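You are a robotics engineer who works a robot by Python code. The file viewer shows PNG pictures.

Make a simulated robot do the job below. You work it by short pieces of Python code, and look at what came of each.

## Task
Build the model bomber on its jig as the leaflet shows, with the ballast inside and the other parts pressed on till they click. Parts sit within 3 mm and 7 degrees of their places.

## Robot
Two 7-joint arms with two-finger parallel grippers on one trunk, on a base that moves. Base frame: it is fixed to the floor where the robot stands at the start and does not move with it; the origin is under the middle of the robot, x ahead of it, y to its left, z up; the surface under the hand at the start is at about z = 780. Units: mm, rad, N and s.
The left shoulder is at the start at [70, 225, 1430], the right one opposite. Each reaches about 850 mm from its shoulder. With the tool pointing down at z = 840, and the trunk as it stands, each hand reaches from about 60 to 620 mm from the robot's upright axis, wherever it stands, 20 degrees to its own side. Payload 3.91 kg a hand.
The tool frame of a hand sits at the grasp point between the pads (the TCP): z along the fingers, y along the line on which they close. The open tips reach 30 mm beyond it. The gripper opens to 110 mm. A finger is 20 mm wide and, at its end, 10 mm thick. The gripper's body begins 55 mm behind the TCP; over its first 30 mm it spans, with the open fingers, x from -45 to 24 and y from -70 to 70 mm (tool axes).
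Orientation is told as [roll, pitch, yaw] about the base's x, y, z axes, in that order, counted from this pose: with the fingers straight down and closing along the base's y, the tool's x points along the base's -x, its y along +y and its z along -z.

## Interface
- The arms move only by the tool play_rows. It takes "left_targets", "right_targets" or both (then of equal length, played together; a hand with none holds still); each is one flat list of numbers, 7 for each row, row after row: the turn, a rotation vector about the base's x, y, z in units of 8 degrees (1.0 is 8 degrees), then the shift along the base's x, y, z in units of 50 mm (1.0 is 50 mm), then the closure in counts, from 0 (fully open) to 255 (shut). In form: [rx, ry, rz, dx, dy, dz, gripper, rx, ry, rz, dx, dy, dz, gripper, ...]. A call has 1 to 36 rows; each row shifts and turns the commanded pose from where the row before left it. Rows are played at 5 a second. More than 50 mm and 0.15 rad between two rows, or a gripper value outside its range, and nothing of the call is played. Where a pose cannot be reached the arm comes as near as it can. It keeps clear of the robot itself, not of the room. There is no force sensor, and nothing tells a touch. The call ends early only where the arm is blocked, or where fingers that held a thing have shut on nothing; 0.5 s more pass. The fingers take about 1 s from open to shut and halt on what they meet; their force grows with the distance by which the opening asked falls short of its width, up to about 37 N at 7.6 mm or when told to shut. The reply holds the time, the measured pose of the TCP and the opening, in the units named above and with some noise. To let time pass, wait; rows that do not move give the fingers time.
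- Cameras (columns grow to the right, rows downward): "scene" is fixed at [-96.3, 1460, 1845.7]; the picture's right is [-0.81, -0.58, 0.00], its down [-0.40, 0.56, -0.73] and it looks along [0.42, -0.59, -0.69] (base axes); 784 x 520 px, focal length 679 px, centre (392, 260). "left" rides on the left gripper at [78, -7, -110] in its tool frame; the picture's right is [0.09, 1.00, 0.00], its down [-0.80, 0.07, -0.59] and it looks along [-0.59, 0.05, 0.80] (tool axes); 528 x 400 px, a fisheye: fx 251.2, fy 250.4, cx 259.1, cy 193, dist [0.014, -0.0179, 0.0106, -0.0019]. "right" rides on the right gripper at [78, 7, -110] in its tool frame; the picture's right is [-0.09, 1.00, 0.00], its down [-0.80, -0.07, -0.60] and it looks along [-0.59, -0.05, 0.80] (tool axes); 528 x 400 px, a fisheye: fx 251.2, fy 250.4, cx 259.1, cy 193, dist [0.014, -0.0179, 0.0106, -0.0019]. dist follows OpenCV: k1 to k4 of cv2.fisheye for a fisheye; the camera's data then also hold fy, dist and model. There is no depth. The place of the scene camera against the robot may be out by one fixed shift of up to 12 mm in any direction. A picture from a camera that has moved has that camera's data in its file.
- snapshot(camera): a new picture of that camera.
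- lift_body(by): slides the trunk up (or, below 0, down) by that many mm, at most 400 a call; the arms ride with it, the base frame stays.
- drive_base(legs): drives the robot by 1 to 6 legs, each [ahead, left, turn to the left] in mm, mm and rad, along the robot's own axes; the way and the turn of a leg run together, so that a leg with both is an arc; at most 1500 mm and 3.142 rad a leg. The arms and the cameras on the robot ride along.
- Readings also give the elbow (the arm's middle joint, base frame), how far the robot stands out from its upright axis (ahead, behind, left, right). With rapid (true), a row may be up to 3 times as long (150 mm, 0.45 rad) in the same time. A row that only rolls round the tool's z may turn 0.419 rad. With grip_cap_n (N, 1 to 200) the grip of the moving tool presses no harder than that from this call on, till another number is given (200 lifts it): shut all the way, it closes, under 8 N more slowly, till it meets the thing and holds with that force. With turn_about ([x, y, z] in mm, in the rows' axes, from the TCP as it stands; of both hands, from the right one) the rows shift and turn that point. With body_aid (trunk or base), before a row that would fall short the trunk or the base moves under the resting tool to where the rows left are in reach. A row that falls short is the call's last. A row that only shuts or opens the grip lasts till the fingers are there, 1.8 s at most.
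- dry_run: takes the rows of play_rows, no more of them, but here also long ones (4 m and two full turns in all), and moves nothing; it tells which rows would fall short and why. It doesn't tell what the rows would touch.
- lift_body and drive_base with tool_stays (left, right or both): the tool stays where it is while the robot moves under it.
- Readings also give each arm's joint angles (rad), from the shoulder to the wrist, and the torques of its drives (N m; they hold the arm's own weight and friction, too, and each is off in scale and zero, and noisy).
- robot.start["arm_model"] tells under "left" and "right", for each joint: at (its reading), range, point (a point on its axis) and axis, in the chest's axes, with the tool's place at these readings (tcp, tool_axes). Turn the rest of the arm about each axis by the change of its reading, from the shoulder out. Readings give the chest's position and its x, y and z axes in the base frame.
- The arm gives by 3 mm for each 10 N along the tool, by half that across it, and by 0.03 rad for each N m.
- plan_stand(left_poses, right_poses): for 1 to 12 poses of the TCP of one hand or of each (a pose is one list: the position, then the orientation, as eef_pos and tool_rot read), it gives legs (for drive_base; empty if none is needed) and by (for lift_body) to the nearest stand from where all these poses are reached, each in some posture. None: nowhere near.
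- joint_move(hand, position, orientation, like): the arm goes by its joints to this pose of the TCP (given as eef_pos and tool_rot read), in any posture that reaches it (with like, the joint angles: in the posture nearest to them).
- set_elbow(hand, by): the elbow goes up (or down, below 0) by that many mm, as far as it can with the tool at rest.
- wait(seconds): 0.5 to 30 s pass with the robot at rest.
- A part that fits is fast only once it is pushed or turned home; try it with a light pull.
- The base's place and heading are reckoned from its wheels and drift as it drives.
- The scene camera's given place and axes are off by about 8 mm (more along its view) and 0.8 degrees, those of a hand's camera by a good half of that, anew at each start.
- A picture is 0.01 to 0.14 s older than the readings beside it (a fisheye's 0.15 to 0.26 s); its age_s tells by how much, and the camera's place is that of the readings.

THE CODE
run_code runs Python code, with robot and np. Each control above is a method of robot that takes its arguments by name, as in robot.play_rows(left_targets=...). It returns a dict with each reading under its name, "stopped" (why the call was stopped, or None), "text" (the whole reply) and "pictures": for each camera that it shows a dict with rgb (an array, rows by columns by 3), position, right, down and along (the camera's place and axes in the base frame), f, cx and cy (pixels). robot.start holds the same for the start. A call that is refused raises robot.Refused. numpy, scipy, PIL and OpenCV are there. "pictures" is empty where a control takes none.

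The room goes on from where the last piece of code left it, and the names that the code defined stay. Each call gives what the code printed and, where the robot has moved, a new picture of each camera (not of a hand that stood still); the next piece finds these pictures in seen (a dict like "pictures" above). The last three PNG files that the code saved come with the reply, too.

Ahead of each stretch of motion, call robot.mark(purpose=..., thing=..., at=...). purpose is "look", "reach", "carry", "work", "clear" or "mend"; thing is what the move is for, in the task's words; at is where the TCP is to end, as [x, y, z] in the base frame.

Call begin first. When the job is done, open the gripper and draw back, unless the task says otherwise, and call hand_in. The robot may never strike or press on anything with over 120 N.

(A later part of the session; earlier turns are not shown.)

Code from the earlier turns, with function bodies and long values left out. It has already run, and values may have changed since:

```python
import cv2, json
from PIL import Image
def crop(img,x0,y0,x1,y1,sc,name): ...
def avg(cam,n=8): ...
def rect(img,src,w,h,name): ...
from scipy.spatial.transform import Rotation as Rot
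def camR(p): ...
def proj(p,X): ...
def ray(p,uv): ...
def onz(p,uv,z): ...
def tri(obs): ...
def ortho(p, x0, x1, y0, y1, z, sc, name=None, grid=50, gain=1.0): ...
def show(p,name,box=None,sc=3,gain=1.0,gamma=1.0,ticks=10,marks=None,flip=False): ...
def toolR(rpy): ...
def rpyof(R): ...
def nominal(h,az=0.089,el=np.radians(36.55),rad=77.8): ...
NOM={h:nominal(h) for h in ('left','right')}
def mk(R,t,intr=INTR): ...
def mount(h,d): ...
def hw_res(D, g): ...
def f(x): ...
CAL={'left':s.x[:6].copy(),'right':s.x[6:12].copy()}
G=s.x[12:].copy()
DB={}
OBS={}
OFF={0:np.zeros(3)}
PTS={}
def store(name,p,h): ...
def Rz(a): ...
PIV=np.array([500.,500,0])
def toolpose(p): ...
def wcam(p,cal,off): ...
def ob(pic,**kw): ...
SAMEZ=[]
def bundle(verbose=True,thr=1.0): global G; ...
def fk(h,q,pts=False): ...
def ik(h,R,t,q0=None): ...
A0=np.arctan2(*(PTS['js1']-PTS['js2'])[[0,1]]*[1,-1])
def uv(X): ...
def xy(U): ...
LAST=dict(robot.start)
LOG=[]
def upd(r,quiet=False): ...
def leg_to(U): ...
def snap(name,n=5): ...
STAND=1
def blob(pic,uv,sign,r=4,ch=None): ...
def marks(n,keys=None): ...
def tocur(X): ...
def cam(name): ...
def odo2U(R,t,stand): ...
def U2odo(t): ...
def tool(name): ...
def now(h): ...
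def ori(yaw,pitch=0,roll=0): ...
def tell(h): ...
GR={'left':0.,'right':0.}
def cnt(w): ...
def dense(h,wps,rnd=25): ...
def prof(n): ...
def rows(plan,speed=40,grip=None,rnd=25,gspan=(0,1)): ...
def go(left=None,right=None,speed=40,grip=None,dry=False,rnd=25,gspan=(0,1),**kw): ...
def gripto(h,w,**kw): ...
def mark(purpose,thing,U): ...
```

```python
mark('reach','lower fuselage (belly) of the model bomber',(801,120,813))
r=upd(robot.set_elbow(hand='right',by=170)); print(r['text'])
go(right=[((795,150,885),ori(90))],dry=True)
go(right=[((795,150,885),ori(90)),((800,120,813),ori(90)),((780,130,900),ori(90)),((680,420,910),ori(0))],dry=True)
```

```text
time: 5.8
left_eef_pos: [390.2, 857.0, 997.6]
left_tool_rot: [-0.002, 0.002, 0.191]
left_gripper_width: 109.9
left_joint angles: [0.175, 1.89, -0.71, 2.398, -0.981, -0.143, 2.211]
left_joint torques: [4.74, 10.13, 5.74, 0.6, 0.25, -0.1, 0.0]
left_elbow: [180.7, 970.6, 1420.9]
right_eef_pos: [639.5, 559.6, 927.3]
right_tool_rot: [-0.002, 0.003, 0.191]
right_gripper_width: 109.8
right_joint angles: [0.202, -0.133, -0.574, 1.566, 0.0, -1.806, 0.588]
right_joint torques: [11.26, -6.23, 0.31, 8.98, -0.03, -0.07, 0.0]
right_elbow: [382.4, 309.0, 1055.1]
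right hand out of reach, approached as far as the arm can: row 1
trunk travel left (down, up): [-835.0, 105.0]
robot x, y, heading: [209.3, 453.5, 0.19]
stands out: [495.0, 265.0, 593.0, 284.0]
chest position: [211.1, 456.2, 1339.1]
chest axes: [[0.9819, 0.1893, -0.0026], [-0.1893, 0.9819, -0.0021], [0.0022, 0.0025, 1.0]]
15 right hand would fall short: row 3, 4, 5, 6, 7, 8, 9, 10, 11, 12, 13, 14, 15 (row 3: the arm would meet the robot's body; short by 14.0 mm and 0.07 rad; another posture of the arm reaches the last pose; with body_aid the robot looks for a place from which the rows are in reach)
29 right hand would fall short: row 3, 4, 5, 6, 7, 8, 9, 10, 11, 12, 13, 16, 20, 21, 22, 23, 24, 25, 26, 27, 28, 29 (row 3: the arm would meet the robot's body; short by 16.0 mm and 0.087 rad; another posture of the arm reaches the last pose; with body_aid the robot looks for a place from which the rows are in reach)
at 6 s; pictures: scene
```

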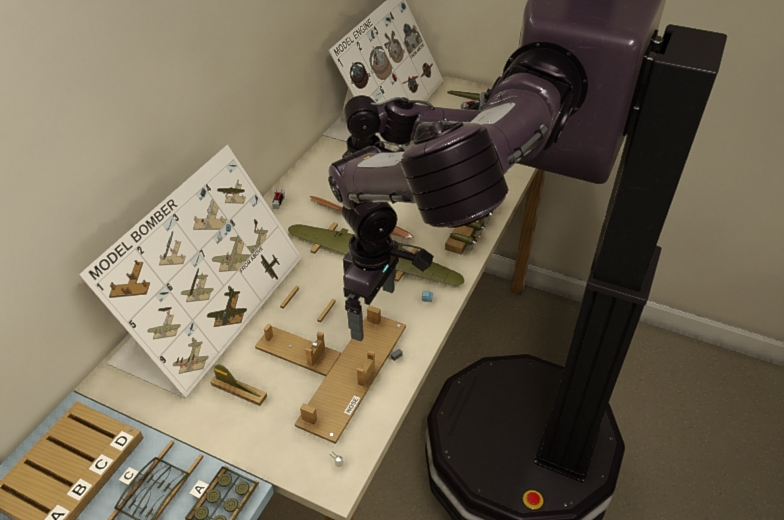

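```python
def chest():
    C=np.array(LAST['chest axes']).T; return odo2U(C,LAST['chest position'],STAND)
def fkU(h,q,pts=False):
    C,c=chest(); o=fk(h,q,True); return (C@o[0],C@o[1]+c,o[2]@C.T+c)
def ikU(h,R,t,q0):
    C,c=chest(); return ik(h,C.T@R,C.T@(np.array(t,float)-c),q0)
q0=np.array(LAST['right_joint angles']); print(fkU('right',q0)[1])
for like in ([.5,.5,-.3,1.1,-1.1,-1.2,-.4],[.6,.8,-.5,1.1,-1.1,-.8,0],[.9,1.1,-.5,1.1,-1,-.5,0],[1.2,1.2,-.3,1.1,-.9,-.3,0]):
    q,e=ikU('right',ori(90),(790,160,895),like); P=fkU('right',q)[2]; print(np.round(q,2),round(e,1),'elbow',P[3])
    for s in np.linspace(0,1,7)[1:-1]:
        R,t,_=fkU('right',q0+s*(q-q0)); print('    ',np.round(t),np.round(np.degrees(rpyof(R))),np.round((q0+s*(q-q0))[4:],2))
```

```text
[723.337 428.331 927.808]
[ 0.34 -0.09  0.37  1.37 -1.15 -1.79 -0.75] 0.0 elbow [ 469.797  199.641 1063.243]
     [753. 383. 923.] [-1.  0. 15.] [-0.19 -1.8   0.36]
     [774. 335. 918.] [-2.  1. 30.] [-0.38 -1.8   0.14]
     [788. 288. 913.] [-2.  2. 44.] [-0.58 -1.8  -0.08]
     [795. 243. 908.] [-1.  2. 60.] [-0.77 -1.79 -0.31]
     [796. 199. 902.] [ 0.  1. 75.] [-0.96 -1.79 -0.53]
[ 0.93  0.69 -1.14  1.29 -1.42 -0.46  0.46] 0.0 elbow [ 552.675    4.6   1200.612]
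     [782. 419. 926.] [ -8. -14.  20.] [-0.24 -1.58  0.57]
     [821. 407. 921.] [-17. -19.  42.] [-0.47 -1.36  0.54]
     [840. 380. 907.] [-23. -17.  62.] [-0.71 -1.13  0.52]
     [841. 328. 891.] [-21. -10.  77.] [-0.94 -0.91  0.5 ]
     [824. 251. 883.] [-13.  -4.  86.] [-1.18 -0.68  0.48]
[ 0.93  0.69 -1.14  1.29 -1.42 -0.46  0.46] 0.0 elbow [ 552.676    4.6   1200.613]
     [782. 419. 926.] [ -8. -14.  20.] [-0.24 -1.58  0.57]
     [821. 407. 921.] [-17. -19.  42.] [-0.47 -1.36  0.54]
     [840. 380. 907.] [-23. -17.  62.] [-0.71 -1.13  0.52]
     [841. 328. 891.] [-21. -10.  77.] [-0.94 -0.91  0.5 ]
     [824. 251. 883.] [-13.  -4.  86.] [-1.18 -0.68  0.48]
[ 0.93  0.69 -1.14  1.29 -1.42 -0.46  0.46] 0.0 elbow [ 552.677    4.6   1200.613]
     [782. 419. 926.] [ -8. -14.  20.] [-0.24 -1.58  0.57]
     [821. 407. 921.] [-17. -19.  42.] [-0.47 -1.36  0.54]
     [840. 380. 907.] [-23. -17.  62.] [-0.71 -1.13  0.52]
     [841. 328. 891.] [-21. -10.  77.] [-0.94 -0.91  0.5 ]
     [824. 251. 883.] [-13.  -4.  86.] [-1.18 -0.68  0.48]
at 6 s; pictures: none, as the robot has not moved
```

```python
for w in ([((770,220,865),ori(0)),((800,130,865),ori(90))],
          [((770,170,865),ori(0)),((800,130,865),ori(90))],
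          [((770,170,880),ori(0)),((800,130,880),ori(90))],
          [((760,300,855),ori(0)),((800,135,855),ori(90))],
          [((770,250,855),ori(0)),((800,135,855),ori(90))],
          [((760,300,848),ori(0)),((800,135,848),ori(90))]):
    go(right=w,dry=True,grip={'right':55})
```

```text
20 right hand would fall short: row 10, 11, 12, 13, 14, 15, 16, 17, 18, 19 (row 10: the arm would meet the robot's body; short by 8.0 mm and 0.122 rad; another posture of the arm reaches the last pose; with body_aid the robot looks for a place from which the rows are in reach)
21 right hand would fall short: row 9, 14, 15, 16, 17, 18, 19 (row 9: the arm would meet the robot's body; short by 9.0 mm and 0.122 rad; another posture of the arm reaches the last pose; with body_aid the robot looks for a place from which the rows are in reach)
21 right hand would fall short: row 9, 10, 11, 12, 13, 14, 15, 16, 17, 18, 19, 20 (row 9: the arm would meet the robot's body; short by 8.0 mm and 0.14 rad; another posture of the arm reaches the last pose; with body_aid the robot looks for a place from which the rows are in reach)
18 every row is in reach
19 every row is in reach
18 every row is in reach
at 6 s; pictures: scene
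```

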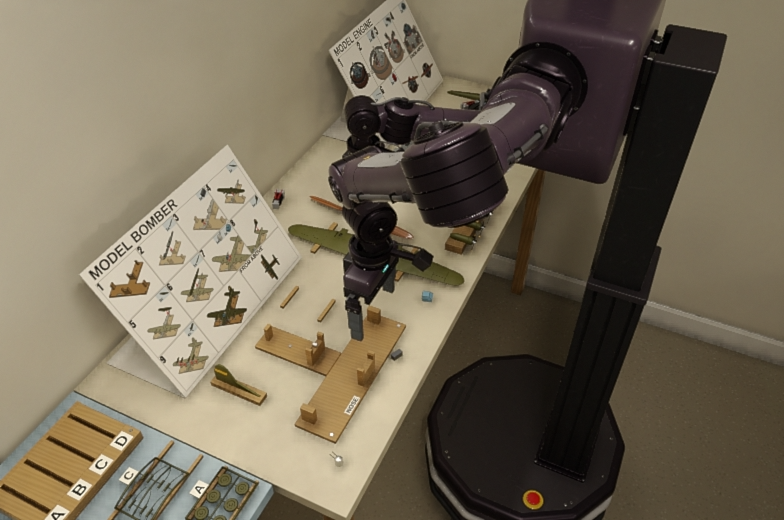

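```python
go(right=[((760,300,855),ori(0)),((775,240,855),ori(32))],grip={'right':56})
snap('R3')
go(right=[((801,135,855),ori(90))],dry=True)
show(DB['R3'],'a.png',(0,0,528,260),3,ticks=20,marks=marks('R3'))
```

```text
right U pos [774.99 240.8  855.56] rpy [ 0.01  0.1  31.76] w 56.3 q [0.157, -0.031, -0.056, 1.468, -0.386, -1.628, -0.108] tau [12.27, -1.94, 0.53, 9.11, -0.09, -0.08, 0.0]
11 every row is in reach
at 9 s; pictures: scene, right, a.png
```

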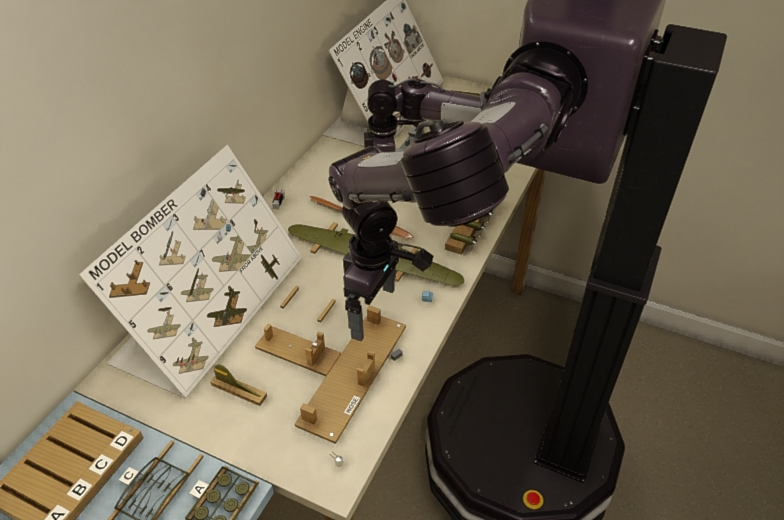

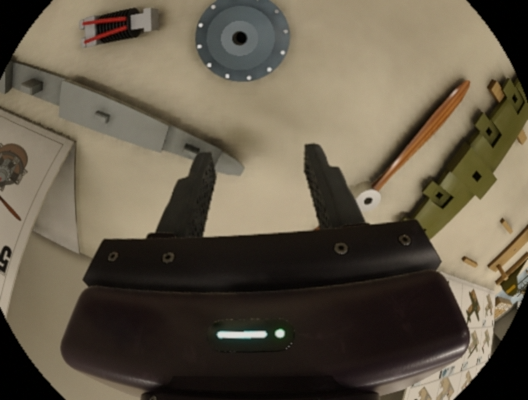

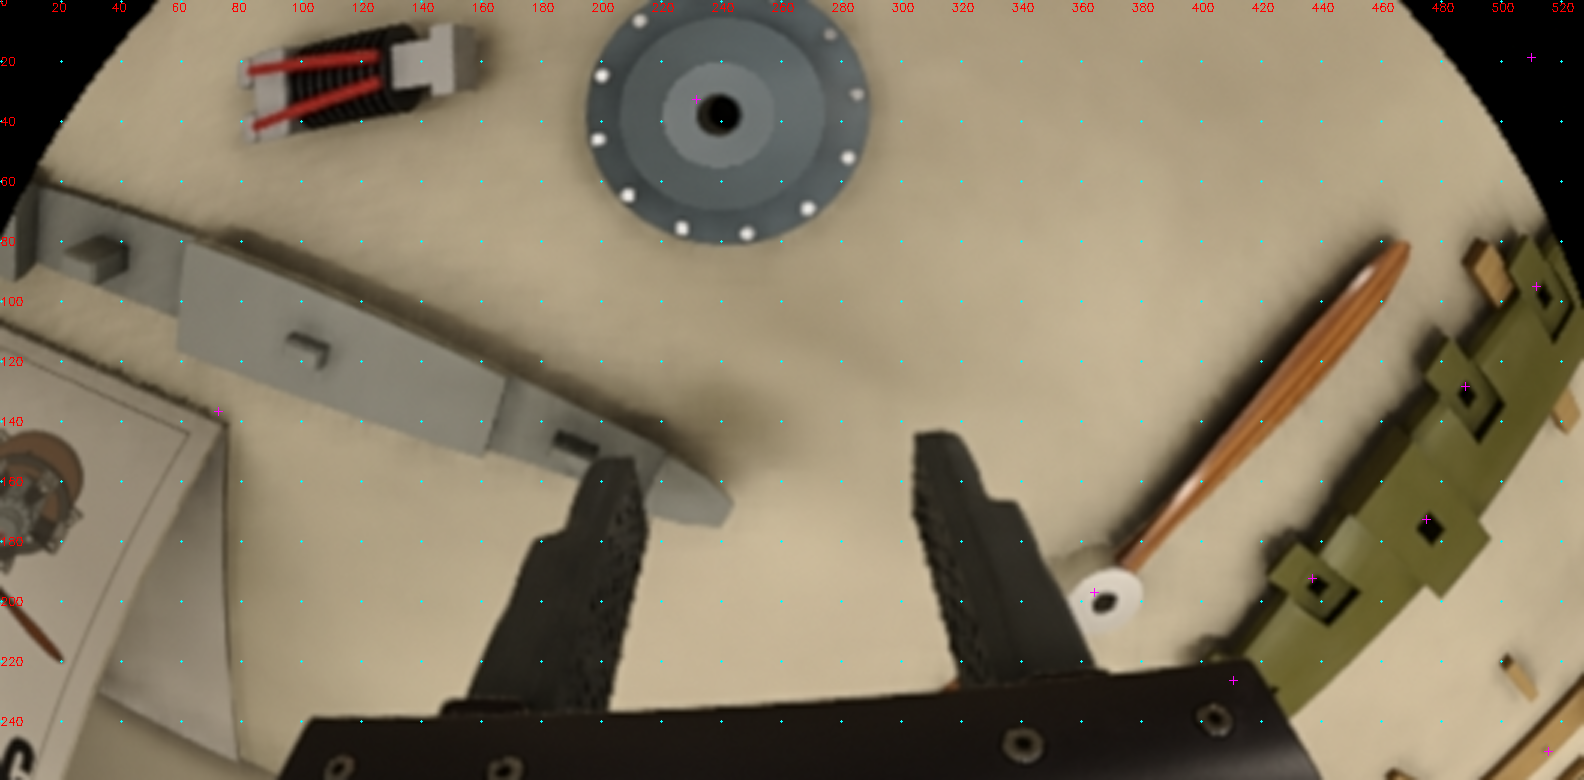

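```python
print(LAST['text'])
snap('L3');snap('R3b')
for n in ('L2','L3'):
    print(n,DB[n]['position'],[np.round(np.array(blob(n,OBS[k]['L2'][:2],1,5,2)[:2])-proj(cam(n),tocur(PTS[k])),2) for k in ('js1','js2','js3')])
for n in ('R3','R3b'):
    print(n,DB[n]['position'],DB[n]['age_s'],blob(n,(239,38),-1,11),blob(n,(367.7,200.3),-1,7))
for k,px,r_ in (('cone',(239,38),11),('hub',(367.7,200.3),7),('whc',(476.5,175.7),8),('wh2',(488.7,131.3),5),('wh3',(439,194.7),6),('wh1',(514,98),5)):
    X=tocur(PTS[k]); print(k,X,onz(cam('R3'),blob('R3',px,-1,r_)[:2],X[2])-X)
for e in LOG:
    for h in ('left','right'):
        C=np.array(e['chest axes']).T; R,t=fk(h,e[h+'_joint angles']); print(h,C@t+e['chest position']-e[h+'_eef_pos'],Rot.from_matrix(C@R@toolR(e[h+'_tool_rot']).T).as_rotvec()*1e3)
```

```text
time: 9.1
left_eef_pos: [390.3, 858.9, 997.7]
left_tool_rot: [-0.002, 0.002, 0.191]
left_gripper_width: 109.9
left_joint angles: [0.175, 1.892, -0.712, 2.396, -0.976, -0.143, 2.208]
left_joint torques: [4.74, 9.86, 6.12, -0.03, 0.23, -0.06, -0.03]
left_elbow: [182.5, 969.6, 1423.0]
right_eef_pos: [722.7, 383.5, 856.4]
right_tool_rot: [-0.001, 0.002, 0.744]
right_gripper_width: 56.3
right_joint angles: [0.157, -0.031, -0.056, 1.468, -0.386, -1.628, -0.108]
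right_joint torques: [12.27, -1.94, 0.53, 9.11, -0.09, -0.08, 0.0]
right_elbow: [383.3, 267.1, 1047.7]
right joints allow a turn about the tool's z of: [4.712, -3.84]
trunk travel left (down, up): [-835.0, 105.0]
robot x, y, heading: [209.4, 453.5, 0.19]
stands out: [542.0, 265.0, 592.0, 280.0]
chest position: [211.3, 455.3, 1339.1]
chest axes: [[0.9819, 0.1893, -0.0027], [-0.1893, 0.9819, -0.0014], [0.0024, 0.0019, 1.0]]
L2 [ 314.6  834.8 1108.2] [array([ 0.09, -0.1 ]), array([-0.16, -0.23]), array([-0.05, -0.43])]
blob moved L3 (253.36943800508715, 205.00258137737845) (np.float64(252.95434595082355), np.float64(206.59679972363165))
L3 [ 315.   835.  1107.7] [array([-0.17,  0.7 ]), array([-0.22,  0.72]), array([-0.46,  1.06])]
R3 [661.6 336.4 965.7] 0.185 (239.22357354348645, 37.81202834087241, 0.25) (367.63914616061624, 200.56578131970147, 0.25)
R3b [661.6 336.4 965.7] 0.185 (239.21646543549664, 37.81152474979056, 0.25) (367.62536661656577, 200.56389283828247, 0.25)
cone [713.653 192.019 800.635] [1.105 5.524 0.   ]
hub [782.609 355.018 785.931] [1.702 6.047 0.   ]
whc [693.507 454.056 791.046] [1.304 5.829 0.   ]
wh2 [649.789 431.444 786.293] [1.316 3.568 0.   ]
wh3 [738.618 432.809 784.026] [1.284 5.631 0.   ]
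wh1 [600.549 436.578 785.078] [-0.924  6.711  0.   ]
left [-2.254 -2.659  0.602] [ 3.732 -3.448  0.153]
right [-2.92  -2.404  0.2  ] [ 2.268 -4.221  1.332]
left [-2.099 -1.8    0.456] [ 2.11  -3.596 -1.082]
right [-1.461 -2.184 -0.501] [ 4.364 -4.829  0.801]
left [-2.774 -1.538  0.809] [ 2.744 -1.536 -1.37 ]
right [-2.429 -1.497  0.508] [ 3.766 -3.512 -1.144]
left [-2.172 -3.246  0.774] [ 3.809 -3.833 -1.05 ]
right [-2.398 -0.657  0.205] [ 3.824 -3.275 -0.131]
at 9 s; pictures: none, as the robot has not moved
```

```python
import time
go(right=[((800,135,855),ori(90))])
snap('R4')
show(DB['R4'],'a.png',(0,0,528,260),3,ticks=20,marks=marks('R4'))
show(DB['R4'],'b.png',(190,0,330,240),5.5,ticks=10)
show(DB['R3'],'c.png',(0,50,250,185),6,ticks=10)
```

```text
right U pos [800.04 134.1  855.61] rpy [ 0.19 -0.09 90.11] w 56.3 q [0.311, 0.059, 0.248, 1.267, -0.934, -1.592, -0.89] tau [14.78, 1.41, 0.63, 8.6, -0.05, -0.12, 0.05]
at 12 s; pictures: scene, right, a.png, b.png, c.png
```

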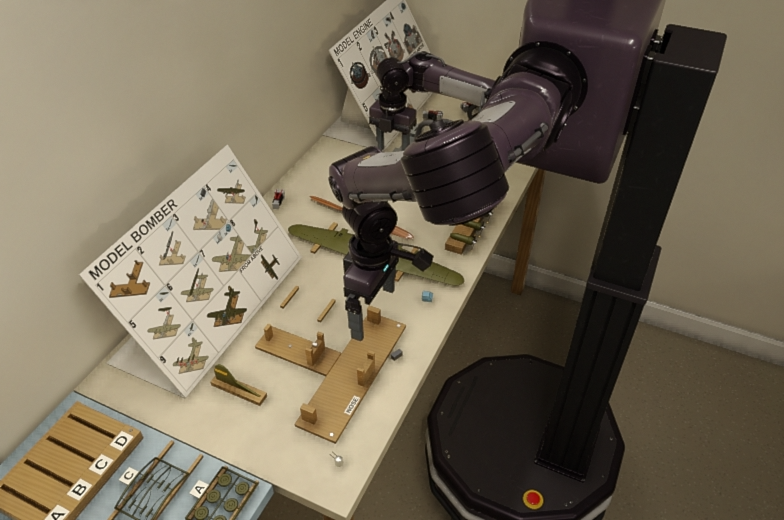

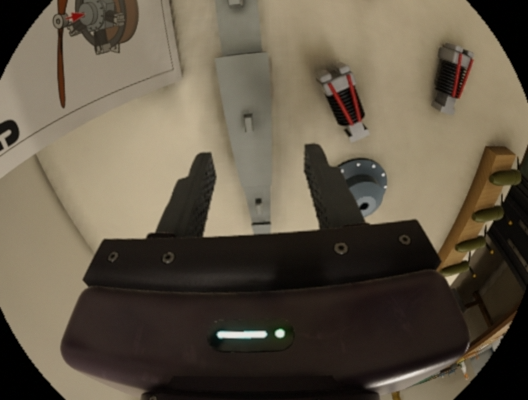

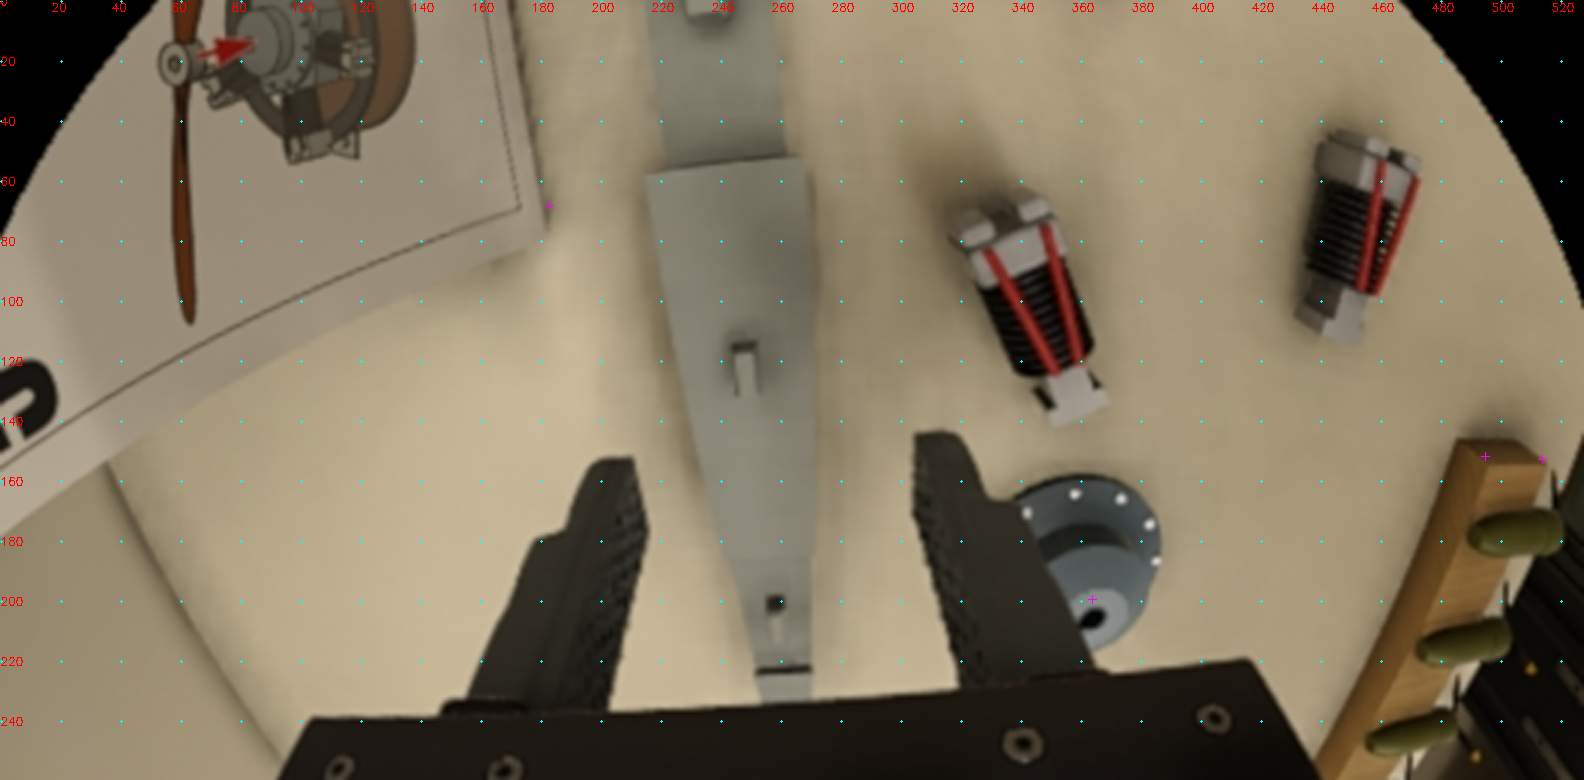

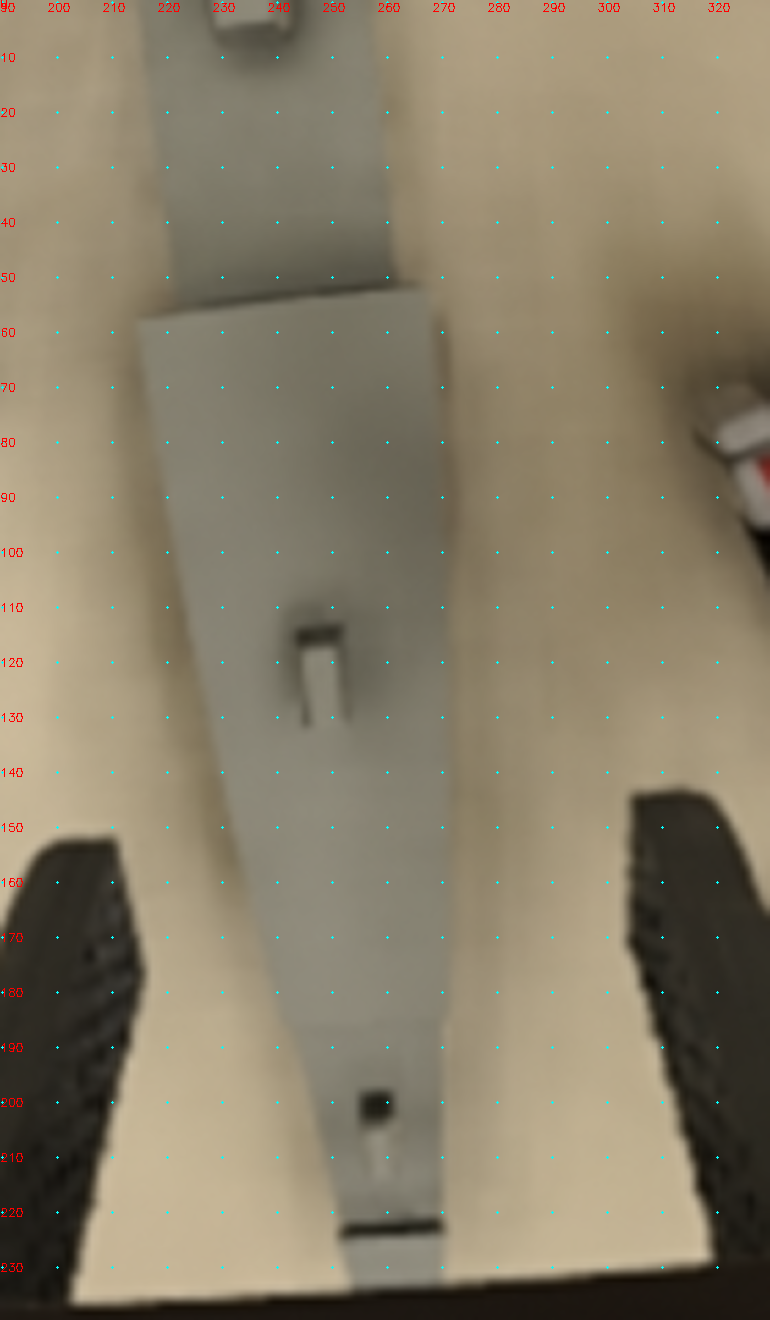

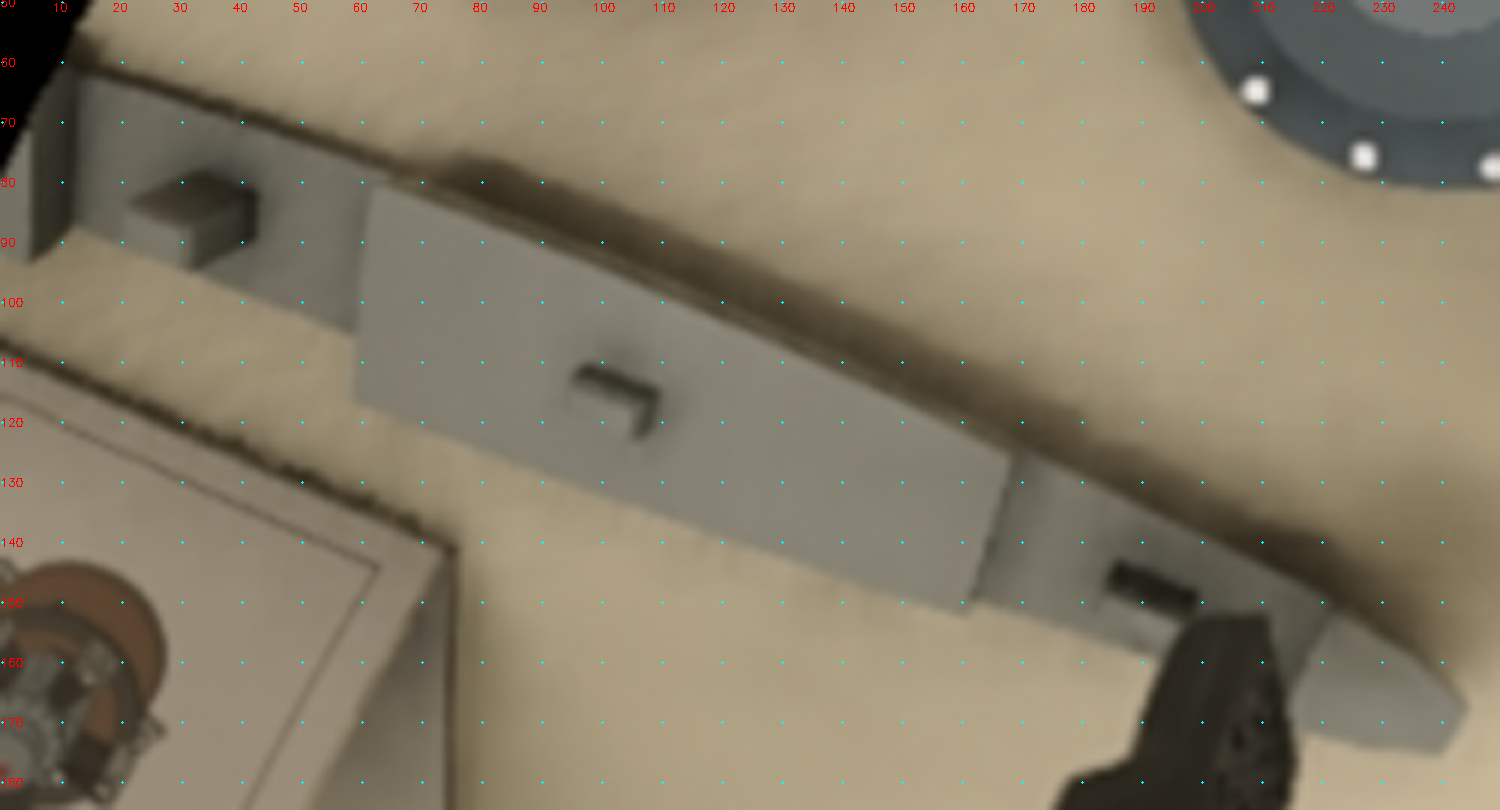

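```python
V={}; PRI={}; SHAPES={}; INST={}; EDG={}; MP={}
def var(k,val,sig=None,mean=None):
    V[k]=np.atleast_1d(np.array(val,float)).copy()
    if sig is not None: PRI[k]=(V[k].copy() if mean is None else np.array(mean,float),np.broadcast_to(np.array(sig,float),V[k].shape).copy())
for h in ('left','right'): var('m:'+h,CAL[h])
var('m:scene',CAL['scene'],[12]*3+[.014]*3,np.zeros(6)); var('G',G)
var('s:0',[0,0,0],[1e-3,1e-3,1e-6]); var('s:1',OFF[1],[30,30,.03],np.zeros(3))
def rv2R(r): return cv2.Rodrigues(np.asarray(r,float))[0]
RA=Rz(A0).T
def reg(n):
    p=DB[n]
    if p['h']!='scene':
        p['tp']=toolpose(p); var('c:'+n,np.zeros(6),[2.5,2.5,1.5,.005,.005,.005]); p.setdefault('w',LAST[p['h']+'_gripper_width'])
def ckeys(n): p=DB[n]; return ['m:scene'] if p['h']=='scene' else ['m:'+p['h'],'s:%d'%p['stand'],'c:'+n]
def toolV(n):
    p=DB[n]; R,t=p['tp']; o=V['s:%d'%p['stand']]; Z=Rz(o[2]); c=V['c:'+n]
    return rv2R(c[3:])@RA@Z@R,RA@(Z@(t-PIV)+PIV+[o[0],o[1],0])+c[:3]
def camV(n):
    p=DB[n]; d=V['m:'+p['h']]
    if p['h']=='scene': return RA@rv2R(d[3:])@camR(p),RA@(p['position']+d[:3])
    R,t=toolV(n); Rn,tn=NOM[p['h']]; return R@rv2R(d[3:])@Rn,t+R@(tn+d[:3])
def cam(n):
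    R,t=camV(n); q=dict(DB[n]); q.update(position=t,right=R[:,0],down=R[:,1],along=R[:,2]); return q
def pixc(p,c):
    if p.get('model')=='fisheye':
        r=np.hypot(c[:,0],c[:,1])+1e-12; th=np.arctan2(r,c[:,2]); k=p['dist']; td=th*(1+k[0]*th**2+k[1]*th**4+k[2]*th**6+k[3]*th**8)
        return np.stack([p['f']*td*c[:,0]/r+p['cx'],p['fy']*td*c[:,1]/r+p['cy']],1)
    return np.stack([p['f']*c[:,0]/c[:,2]+p['cx'],p['f']*c[:,1]/c[:,2]+p['cy']],1)
def pr(n,X): R,t=camV(n); return pixc(DB[n],(np.atleast_2d(np.asarray(X,float))-t)@R)
def opose(i):
    o=V['o:'+i]; R=Rz(o[5])@rv2R([o[3],o[4],0]); t=o[:3]; par=INST[i][1]
    if par:
        Rp,tp=toolV(par[2:]) if par.startswith('t:') else opose(par); R,t=Rp@R,Rp@t+tp
    return R,t
def okeys(i):
    par=INST[i][1]; return ['o:'+i]+([] if not par else ckeys(par[2:])[1:] if par.startswith('t:') else okeys(par))
def inst(i,shape,pose,sig,parent=None): INST[i]=(shape,parent); var('o:'+i,pose,sig)
def shape(name,fn,**par):
    SHAPES[name]=(fn,list(par)); var('g:'+name,[v[0] if isinstance(v,tuple) else v for v in par.values()],[v[1] if isinstance(v,tuple) else 3 for v in par.values()])
from types import SimpleNamespace as NS
def gp(name): return NS(**dict(zip(SHAPES[name][1],V['g:'+name])))
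_gc={}
def geo(name):
    key=(SHAPES[name][0],V['g:'+name].tobytes())
    if _gc.get(name,(None,))[0]!=key:
        s,b=SHAPES[name][0](gp(name)); _gc[name]=(key,np.array(s,float),b)
    return _gc[name][1:]
def segsW(i): R,t=opose(i); return geo(INST[i][0])[0]@R.T+t
def poly(P,closed=True): return [(P[j],P[(j+1)%len(P)]) for j in range(len(P)-(0 if closed else 1))]
def rectz(x0,x1,y0,y1,z): return poly([(x0,y0,z),(x1,y0,z),(x1,y1,z),(x0,y1,z)])
def boxs(x0,x1,y0,y1,z0,z1,bottom=True): return rectz(x0,x1,y0,y1,z1)+[((x,y,z0),(x,y,z1)) for x in (x0,x1) for y in (y0,y1)]+(rectz(x0,x1,y0,y1,z0) if bottom else [])
def hitbox(o,X,R,t,b,shr=.15):
    o=(o-t)@R; D=(X-t)@R-o; lo=np.array(b[0::2])+shr; hi=np.array(b[1::2])-shr
    with np.errstate(all='ignore'): a=(lo-o)/D; c=(hi-o)/D
    n=np.minimum(a,c).max(1); f=np.maximum(a,c).min(1); return (n<f)&(n<1)&(f>0)
def gripboxes(w): return [(-12,12,w/2-1.5,w/2+12,-60,31.5),(-12,12,-w/2-12,-w/2+1.5,-60,31.5),(-12,12,w/2,w/2+16,-60,6),(-12,12,-w/2-16,-w/2,-60,6)]
SEEN={}; OTHER={}
def visible(n,X,insts=None):
    p=DB[n]; R,t=camV(n); c=(X-t)@R; uv_=pixc(p,c); H,W=p['rgb'].shape[:2]
    ok=(c[:,2]>0)&(uv_[:,0]>3)&(uv_[:,0]<W-4)&(uv_[:,1]>3)&(uv_[:,1]<H-4)
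    if p['h']!='scene':
        ok&=np.hypot(uv_[:,0]-p['cx'],uv_[:,1]-p['cy'])<277
        ok&=BODY[p['h']][np.clip(uv_[:,1],0,H-1).astype(int),np.clip(uv_[:,0],0,W-1).astype(int)]==0
        Rt,tt=toolV(n)
        for b in gripboxes(p['w']): ok&=~hitbox(t,X,Rt,tt,b)
    for m in OTHER.get(n,[]):
        Rt,tt=toolV(m)
        for b in gripboxes(DB[m]['w'])+[(-45,26,-70,70,-200,-53)]: ok&=~hitbox(t,X,Rt,tt,b,-1)
    for i in (insts or SEEN.get(n,[])):
        Ro,to=opose(i)
        for b in geo(INST[i][0])[1]: ok&=~hitbox(t,X,Ro,to,b)
    return ok,uv_
BODY={}
for h,pl in (('left',[(100,207),(260,225),(412,229),(425,265),(450,320),(430,400),(65,400),(70,295),(86,245)]),('right',[(92,230),(260,231),(430,212),(450,265),(480,340),(440,400),(50,400),(55,340),(80,270)])):
    BODY[h]=cv2.fillPoly(np.zeros((400,528),np.uint8),[np.array(pl)],1)
def samples(n,i,step=2.5,endgap=1.2):
    S=segsW(i); L=np.linalg.norm(pr(n,S[:,0])-pr(n,S[:,1]),axis=1); idx=[];fr=[]
    for j,l in enumerate(L):
        if not l>2*endgap+.5 or l>900: continue
        m=int(min(24 if step>1 else 400,max(1,(l-2*endgap)/step))); f=(endgap+(np.arange(m)+.5)/m*(l-2*endgap))/l; idx+=[j]*m; fr+=list(f)
    idx=np.array(idx,int); fr=np.array(fr); X=S[idx,0]+fr[:,None]*(S[idx,1]-S[idx,0]); ok,uv_=visible(n,X)
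    T=pr(n,X+1e-3*(S[idx,1]-S[idx,0]))-uv_; T/=np.linalg.norm(T,axis=1)[:,None]
    return idx[ok],fr[ok],uv_[ok],T[ok]
def detect(n,i,rng=2.5,thr=3.5):
    idx,fr,uv_,T=samples(n,i)
    if len(idx)==0: EDG.pop((n,i),None); return 0
    N=np.stack([-T[:,1],T[:,0]],1); s=np.arange(-rng-1,rng+1.01,.25); im=DB[n]['flt'].astype(np.float32); P=0
    for d in (-1,0,1):
        Q=(uv_+d*T)[:,None]+s[None,:,None]*N[:,None]; P=P+cv2.remap(im,Q[...,0].astype(np.float32),Q[...,1].astype(np.float32),cv2.INTER_CUBIC)/3
    D=P[:,4:]-P[:,:-4]; lum=D.mean(2,keepdims=True); g=np.sqrt((lum[...,0])**2+4*((D-lum)**2).mean(2)); ss=s[2:-2]; out=[]
    for j in range(len(idx)):
        a=g[j]; k=np.where((a[1:-1]>=a[:-2])&(a[1:-1]>a[2:])&(a[1:-1]>thr))[0]+1
        if len(k)==0: continue
        k=k[np.argmax(a[k]*np.exp(-.5*(ss[k]/(.6*rng))**2))]; off=ss[k]+.25*.5*(a[k-1]-a[k+1])/(a[k-1]-2*a[k]+a[k+1])
        out.append((idx[j],fr[j],*(uv_[j]+off*N[j]),*N[j],np.hypot(.45,3/a[k])))
    if out: EDG[(n,i)]=np.array(out)
    else: EDG.pop((n,i),None)
    return len(out)
def eres(n,i):
    E=EDG[(n,i)]; S=segsW(i)[E[:,0].astype(int)]; X=S[:,0]+E[:,1:2]*(S[:,1]-S[:,0]); return ((pr(n,X)-E[:,2:4])*E[:,4:6]).sum(1)/E[:,6]
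def mpres(n,i):
    R,t=opose(i); g=gp(INST[i][0]); M=MP[(n,i)]; X=np.array([m[0](g) if callable(m[0]) else m[0] for m in M],float)@R.T+t
    return ((pr(n,X)-[m[1][:2] for m in M])/np.array([m[1][2] if len(m[1])>2 else .4 for m in M])[:,None]).ravel()
def solve(free,iters=6,quiet=False):
    free=[k for k in dict.fromkeys(free) if k in V]; fs=set(free); B=[]
    if fs&{'m:left','m:right','G'}: B.append((['m:left','m:right','G'],lambda:np.array(hw_res({'left':V['m:left'],'right':V['m:right']},V['G'])),False))
    for k,o in OBS.items():
        if 'p:'+k in V:
            for n,u in o.items(): B.append((['p:'+k]+ckeys(n),lambda k=k,n=n,u=u:(pr(n,V['p:'+k])[0]-u[:2])/(u[2] if len(u)>2 else .5),True))
    for grp in SAMEZ:
        ks=['p:'+k for k in grp if 'p:'+k in V]; B.append((ks,lambda ks=ks:(lambda z:(z-z.mean())/.3)(np.array([V[k][2] for k in ks])),False))
    for (n,i) in EDG: B.append((ckeys(n)+okeys(i)+['g:'+INST[i][0]],lambda n=n,i=i:eres(n,i),True))
    for (n,i) in MP: B.append((ckeys(n)+okeys(i)+['g:'+INST[i][0]],lambda n=n,i=i:mpres(n,i),True))
    for ks,fn in EXTRA.values(): B.append((ks,fn,False))
    for k in free:
        if k in PRI: B.append(([k],lambda k=k:(V[k]-PRI[k][0])/PRI[k][1],False))
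    B=[([k for k in dict.fromkeys(ks) if k in fs],fn,rb) for ks,fn,rb in B]; B=[b for b in B if b[0]]
    ofs={};N=0
    for k in free: ofs[k]=N; N+=len(V[k])
    for it in range(iters):
        Hh=np.eye(N)*1e-9; gg=np.zeros(N); cost=0; cnt_=0
        for ks,fn,rb in B:
            r=np.atleast_1d(fn()); cols=[];J=[]
            for k in ks:
                for j in range(len(V[k])):
                    o=V[k][j]; V[k][j]=o+1e-5; J.append((fn()-r)/1e-5); V[k][j]=o; cols.append(ofs[k]+j)
            J=np.array(J).T.reshape(len(r),-1); w=(1/np.sqrt(1+(r/1.2)**2) if it<2 else 1/(1+(r/1.5)**2)) if rb else np.ones(len(r))
            Hh[np.ix_(cols,cols)]+=J.T@(J*w[:,None]); gg[cols]+=J.T@(w*r); cost+=(w*r*r).sum(); cnt_+=len(r)
        d=-np.linalg.solve(Hh,gg)
        for k in free: V[k]+=d[ofs[k]:ofs[k]+len(V[k])]
    sd=np.sqrt(np.diag(np.linalg.inv(Hh)))
    for k in free: SD[k]=sd[ofs[k]:ofs[k]+len(V[k])]
    for k in V:
        if k.startswith('s:'): OFF[int(k[2:])]=V[k].copy()
    if not quiet: print('cost %.0f / %d'%(cost,cnt_))
SD={}; EXTRA={}
def initpts():
    for k,o in OBS.items():
        if len(o)>=2 and 'p:'+k not in V: var('p:'+k,tri([(cam(n),u[:2]) for n,u in o.items()])[0])
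def keys(*pre): return [k for k in V if k.startswith(pre)]
def render(n,box=None,sc=4,insts=None,gamma=.8,gain=1.,ticks=20,edges=False,mk_=None):
    p=DB[n]; H,W=p['rgb'].shape[:2]; box=box or (0,0,W,H); box=(max(0,int(box[0])),max(0,int(box[1])),min(W,int(box[2])),min(H,int(box[3])))
    show(p,'/tmp/_t.bmp',box,sc,gain,gamma,ticks,mk_); o=np.array(Image.open('/tmp/_t.bmp'))
    f=lambda u:((u-box[:2]+.5)*sc-.5).round().astype(int)
    for j,i in enumerate(SEEN.get(n,[]) if insts is None else insts):
        col=[(255,0,0),(0,60,255),(255,0,255),(0,255,0),(255,255,0),(0,255,255)][j%6]
        for u in f(samples(n,i,step=min(1,3/sc),endgap=0)[2]):
            if 0<=u[0]<o.shape[1] and 0<=u[1]<o.shape[0]: o[u[1],u[0]]=col
    return o
def view(n,name,*a,**k): Image.fromarray(render(n,*a,**k)).save(name)
def tile(name,*ims,vert=False):
    if vert: w=max(i.shape[1] for i in ims); o=np.vstack([np.pad(i,((0,4),(0,w-i.shape[1]),(0,0))) for i in ims])
    else: h=max(i.shape[0] for i in ims); o=np.hstack([np.pad(i,((0,h-i.shape[0]),(0,4),(0,0))) for i in ims])
    Image.fromarray(o).save(name)
def around(n,X,r=40,ry=None): u=pr(n,X)[0]; ry=ry or r; return (u[0]-r,u[1]-ry,u[0]+r,u[1]+ry)
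def pg(name): print(name,{k:(round(float(v),2),round(float(s),2)) for k,v,s in zip(SHAPES[name][1],V['g:'+name],SD.get('g:'+name,V['g:'+name]*0))})
def po(*ks):
    for k in ks: sc=np.array([1,1,1,57.296,57.296,57.296])[:len(V[k])]; print(k,np.round(V[k]*sc,2),'sd',np.round(SD.get(k,0*V[k])*sc,2))
for n in DB:
    DB[n]['w']=56.3 if n in('R3','R3b','R4') else 110; reg(n)
def snap(name,n=5):
    h={'L':'left','R':'right','S':'scene'}[name[0]]; store(name,avg(h,n),h); reg(name)
def marks(n): return [pr(n,V[k])[0] for k in keys('p:')]
ob('R3',cone=blob('R3',(239,38),-1,11),hub=blob('R3',(367.7,200.3),-1,7),whc=blob('R3',(476.5,175.7),-1,8),wh2=blob('R3',(488.7,131.3),-1,5),wh3=blob('R3',(439,194.7),-1,6),wh1=blob('R3',(514,98),-1,5),
   eBL=(75.5,141),eln=(63,144.3),cr1=blob('R3',(200.3,24.7),1,5),cr2=blob('R3',(212.8,6.5),1,5),cr3=blob('R3',(199,46),1,5))
ob('R4',cone=blob('R4',(363.7,205.7),-1,7),eBL=(182.3,77.5),eln=(173.3,68.7),cr1=blob('R4',(358,164.3),1,4),cr2=blob('R4',(373.3,165.8),1,4),cr3=blob('R4',(341.8,170.5),1,4),ebFR=(494,154.3,1),ebNR=(514,154.3,1))
initpts(); solve(keys('m:','G','s:','c:','p:'),10)
po(*keys('m:','c:')); print(V['s:1'])
for k in keys('p:'): print(k,np.round(V[k],1),np.round(SD[k],1),{n:np.round(pr(n,V[k])[0]-u[:2],1).tolist() for n,u in OBS[k[2:]].items() if np.abs(pr(n,V[k])[0]-u[:2]).max()>.8})
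for a,b in (((62,80.5),(267.3,51.5)),((58.5,116.2),(214.6,57.8)),((168.3,126),(271,184.5)),((160.8,152.2),(242,186.5))): print(tri([(cam('R3'),a),(cam('R4'),b)]))
```

```text
blob moved R4 (363.7, 205.7) (np.float64(361.62702806398715), np.float64(206.89354590179153))
cost 47 / 346
m:left [ 4.92 -2.48 -5.09 -0.22 -0.13 -0.23] sd [0.54 0.41 0.63 0.11 0.2  0.12]
m:right [-1.06 -0.01  3.88 -0.13 -0.29 -0.03] sd [0.52 0.31 0.62 0.09 0.21 0.11]
m:scene [-0.98  2.05 -7.91  0.32  0.07  0.34] sd [6.09 5.54 6.02 0.18 0.28 0.21]
c:L0 [ 0.37 -0.63  0.3  -0.07 -0.15 -0.08] sd [2.01 2.   1.25 0.16 0.22 0.21]
c:R0 [-0.31  0.57  0.15 -0.11 -0.03  0.05] sd [2.05 2.03 1.31 0.17 0.21 0.2 ]
c:L1 [-0.43  0.29 -0.47 -0.08 -0.03  0.04] sd [1.58 1.56 0.99 0.15 0.21 0.15]
c:R1 [-0.57  0.31 -1.38 -0.08 -0.04  0.05] sd [1.34 1.23 0.8  0.16 0.24 0.14]
c:L2 [ 0.36 -0.31  1.62 -0.   -0.02 -0.02] sd [1.43 1.48 0.86 0.15 0.19 0.15]
c:R2 [ 0.7   0.7   0.58  0.09 -0.07  0.03] sd [1.19 1.15 0.88 0.19 0.24 0.14]
c:R3 [-0.58 -0.81  0.38 -0.18  0.   -0.04] sd [1.22 1.34 0.85 0.19 0.22 0.13]
c:L3 [0. 0. 0. 0. 0. 0.] sd [2.5  2.5  1.5  0.29 0.29 0.29]
c:R3b [0. 0. 0. 0. 0. 0.] sd [2.5  2.5  1.5  0.29 0.29 0.29]
c:R4 [ 0.47 -0.21 -1.05  0.    0.07 -0.07] sd [1.47 1.74 1.06 0.28 0.24 0.2 ]
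[-4.632 -6.051 -0.005]
p:tph [569.7 -43.2 777.4] [2.9 2.3 2.7] {}
p:cone [714.1 194.2 804.9] [2.7 2.3 1.3] {'R4': [2.5, -0.1]}
p:hub [782.7 354.4 790.7] [2.8 2.5 1.3] {}
p:wh1 [601.7 435.7 788.7] [2.6 2.3 1.3] {}
p:wh2 [651.8 429.6 788.6] [2.7 2.3 1.3] {}
p:wh3 [739.4 431.  788.5] [2.8 2.5 1.3] {}
p:wh4 [788.8 438.4 789.1] [2.9 2.5 1.8] {}
p:whc [694.9 452.  795.2] [2.7 2.4 1.3] {}
p:ebFL [555.1 371.4 795.1] [2.5 2.2 1.3] {}
p:ebNL [513.3 370.8 795.1] [2.4 2.2 1.4] {}
p:ebFR [555.6 151.  795.1] [2.4 2.1 1.4] {}
p:js1 [551.3 631.3 786.8] [2.8 2.5 1.5] {}
p:js2 [551.6 911.5 786.8] [3.4 3.  1.5] {}
p:js3 [722.8 771.  786.7] [3.3 2.9 1.5] {}
p:tNL [ 458.6 1030.4  777.8] [3.7 3.3 1.9] {}
p:jNL [539.2 920.7 785.1] [3.4 3.1 1.7] {}
p:jNR [538.6 622.3 785.1] [2.8 2.5 1.7] {}
p:pin [662.9 771.  823.6] [3.2 2.8 1.9] {}
p:lfBR [836.3 535.9 780.1] [3.2 2.8 1.9] {}
p:lfTL [ 983.2  956.  1044.6] [4.2 3.9 2.7] {}
p:nose [547.7 841.5 785.2] [3.2 2.9 1.7] {}
p:clip [627.8 -81.8 776. ] [3.4 2.5 2.9] {}
p:ebNR [513.9 151.3 795. ] [2.3 2.1 1.4] {}
p:eBL [850.8  80.5 778.8] [3.1 2.7 1.9] {}
p:eln [853.2  71.6 788. ] [3.2 2.7 2.1] {}
p:cr1 [717.  164.5 782.6] [2.7 2.3 1.4] {}
p:cr2 [701.8 167.  782.7] [2.7 2.2 1.4] {}
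p:cr3 [731.3 169.8 782.8] [2.7 2.3 1.4] {}
(array([788.738,  68.28 , 792.771]), [array([0. , 0.1]), array([ 0.1, -0.1])])
(array([822.365,  68.446, 792.953]), [array([0.1, 0.4]), array([ 0.5, -0.4])])
(array([793.283, 171.677, 793.172]), [array([0. , 0.3]), array([ 0.2, -0.2])])
(array([817.341, 171.952, 792.771]), [array([-0. , -0.1]), array([-0.1,  0.1])])
at 12 s; pictures: none, as the robot has not moved
```

```python
ob('R4',cone=(363.8,205.8,.4))
for k in keys('c:'): PRI[k]=(np.zeros(6),np.array([1.5,1.5,1.2,.004,.004,.004]))
def reg(n):
    p=DB[n]
    if p['h']!='scene':
        p['tp']=toolpose(p); var('c:'+n,np.zeros(6),[1.5,1.5,1.2,.004,.004,.004]); p.setdefault('w',LAST[p['h']+'_gripper_width'])
solve(keys('m:','G','s:','c:','p:'),6)
O=np.array([*V['p:pin'][:2],V['p:jNL'][2]])
def T(**o): X,e=tri([(cam(n),u) for n,u in o.items()]); return X
for nm,o in dict(rear_FL=dict(S0=(254.3,346),L1=(264.7,202.5)),junctionL=dict(S0=(325.8,374.3),L1=(274.5,131),R1=(484,40.5)),wpostL_top_FL=dict(S0=(299.5,408.3),L1=(338,141.7)),wpostL_top_NL=dict(S0=(312.3,413),L1=(339.8,131.3)),wpostL_top_NR=dict(S0=(315.2,408),L1=(333.7,131)),
   tpost_FL=dict(S0=(263.3,328.3),L1=(254.8,208),R1=(474.3,130.3)),tpost_NL=dict(S0=(266.8,329.8),L1=(255,205),R1=(475.3,126)),rearEarL_NL=dict(S0=(309.8,351.7),L2=(274,190.3),R1=(500,66.7)),rearEarL_FL=dict(S0=(304.8,350),R1=(499,72.7)),frontEarL_NL=dict(S0=(362,371.3),L2=(285.8,115.7)),frontEarR_FI=dict(S0=(366.6,352.3),L2=(248.3,122.3)),rearSeatNL=dict(S0=(312.3,353.5),L2=(268,183.5))).items():
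    print(nm,np.round(T(**o)-O,1))
tile('a.png',render('L2',(230,90,295,130),12,ticks=10),render('L2',(225,165,285,210),12,ticks=10))
tile('b.png',render('R2',(420,0,528,170),6,ticks=10),render('L1',(230,75,290,215),7,ticks=10))
```

```text
cost 46 / 346
rear_FL [123.8  29.6  -0. ]
junctionL [-39.4  29.7   0.1]
wpostL_top_FL [-48.4 136.5  36.5]
wpostL_top_NL [-70.5 134.7  36. ]
wpostL_top_NR [-69.9 123.7  36.4]
tpost_FL [111.7   7.3  35.6]
tpost_NL [103.9   7.2  35.2]
rearEarL_NL [-5.2 25.3 46.4]
rearEarL_FL [ 5.2 26.2 46.4]
frontEarL_NL [-115.3   24.8   46.8]
frontEarR_FI [-102.7  -18.3   46.5]
rearSeatNL [-4.5 16.6 29.3]
at 12 s; pictures: a.png, b.png
```

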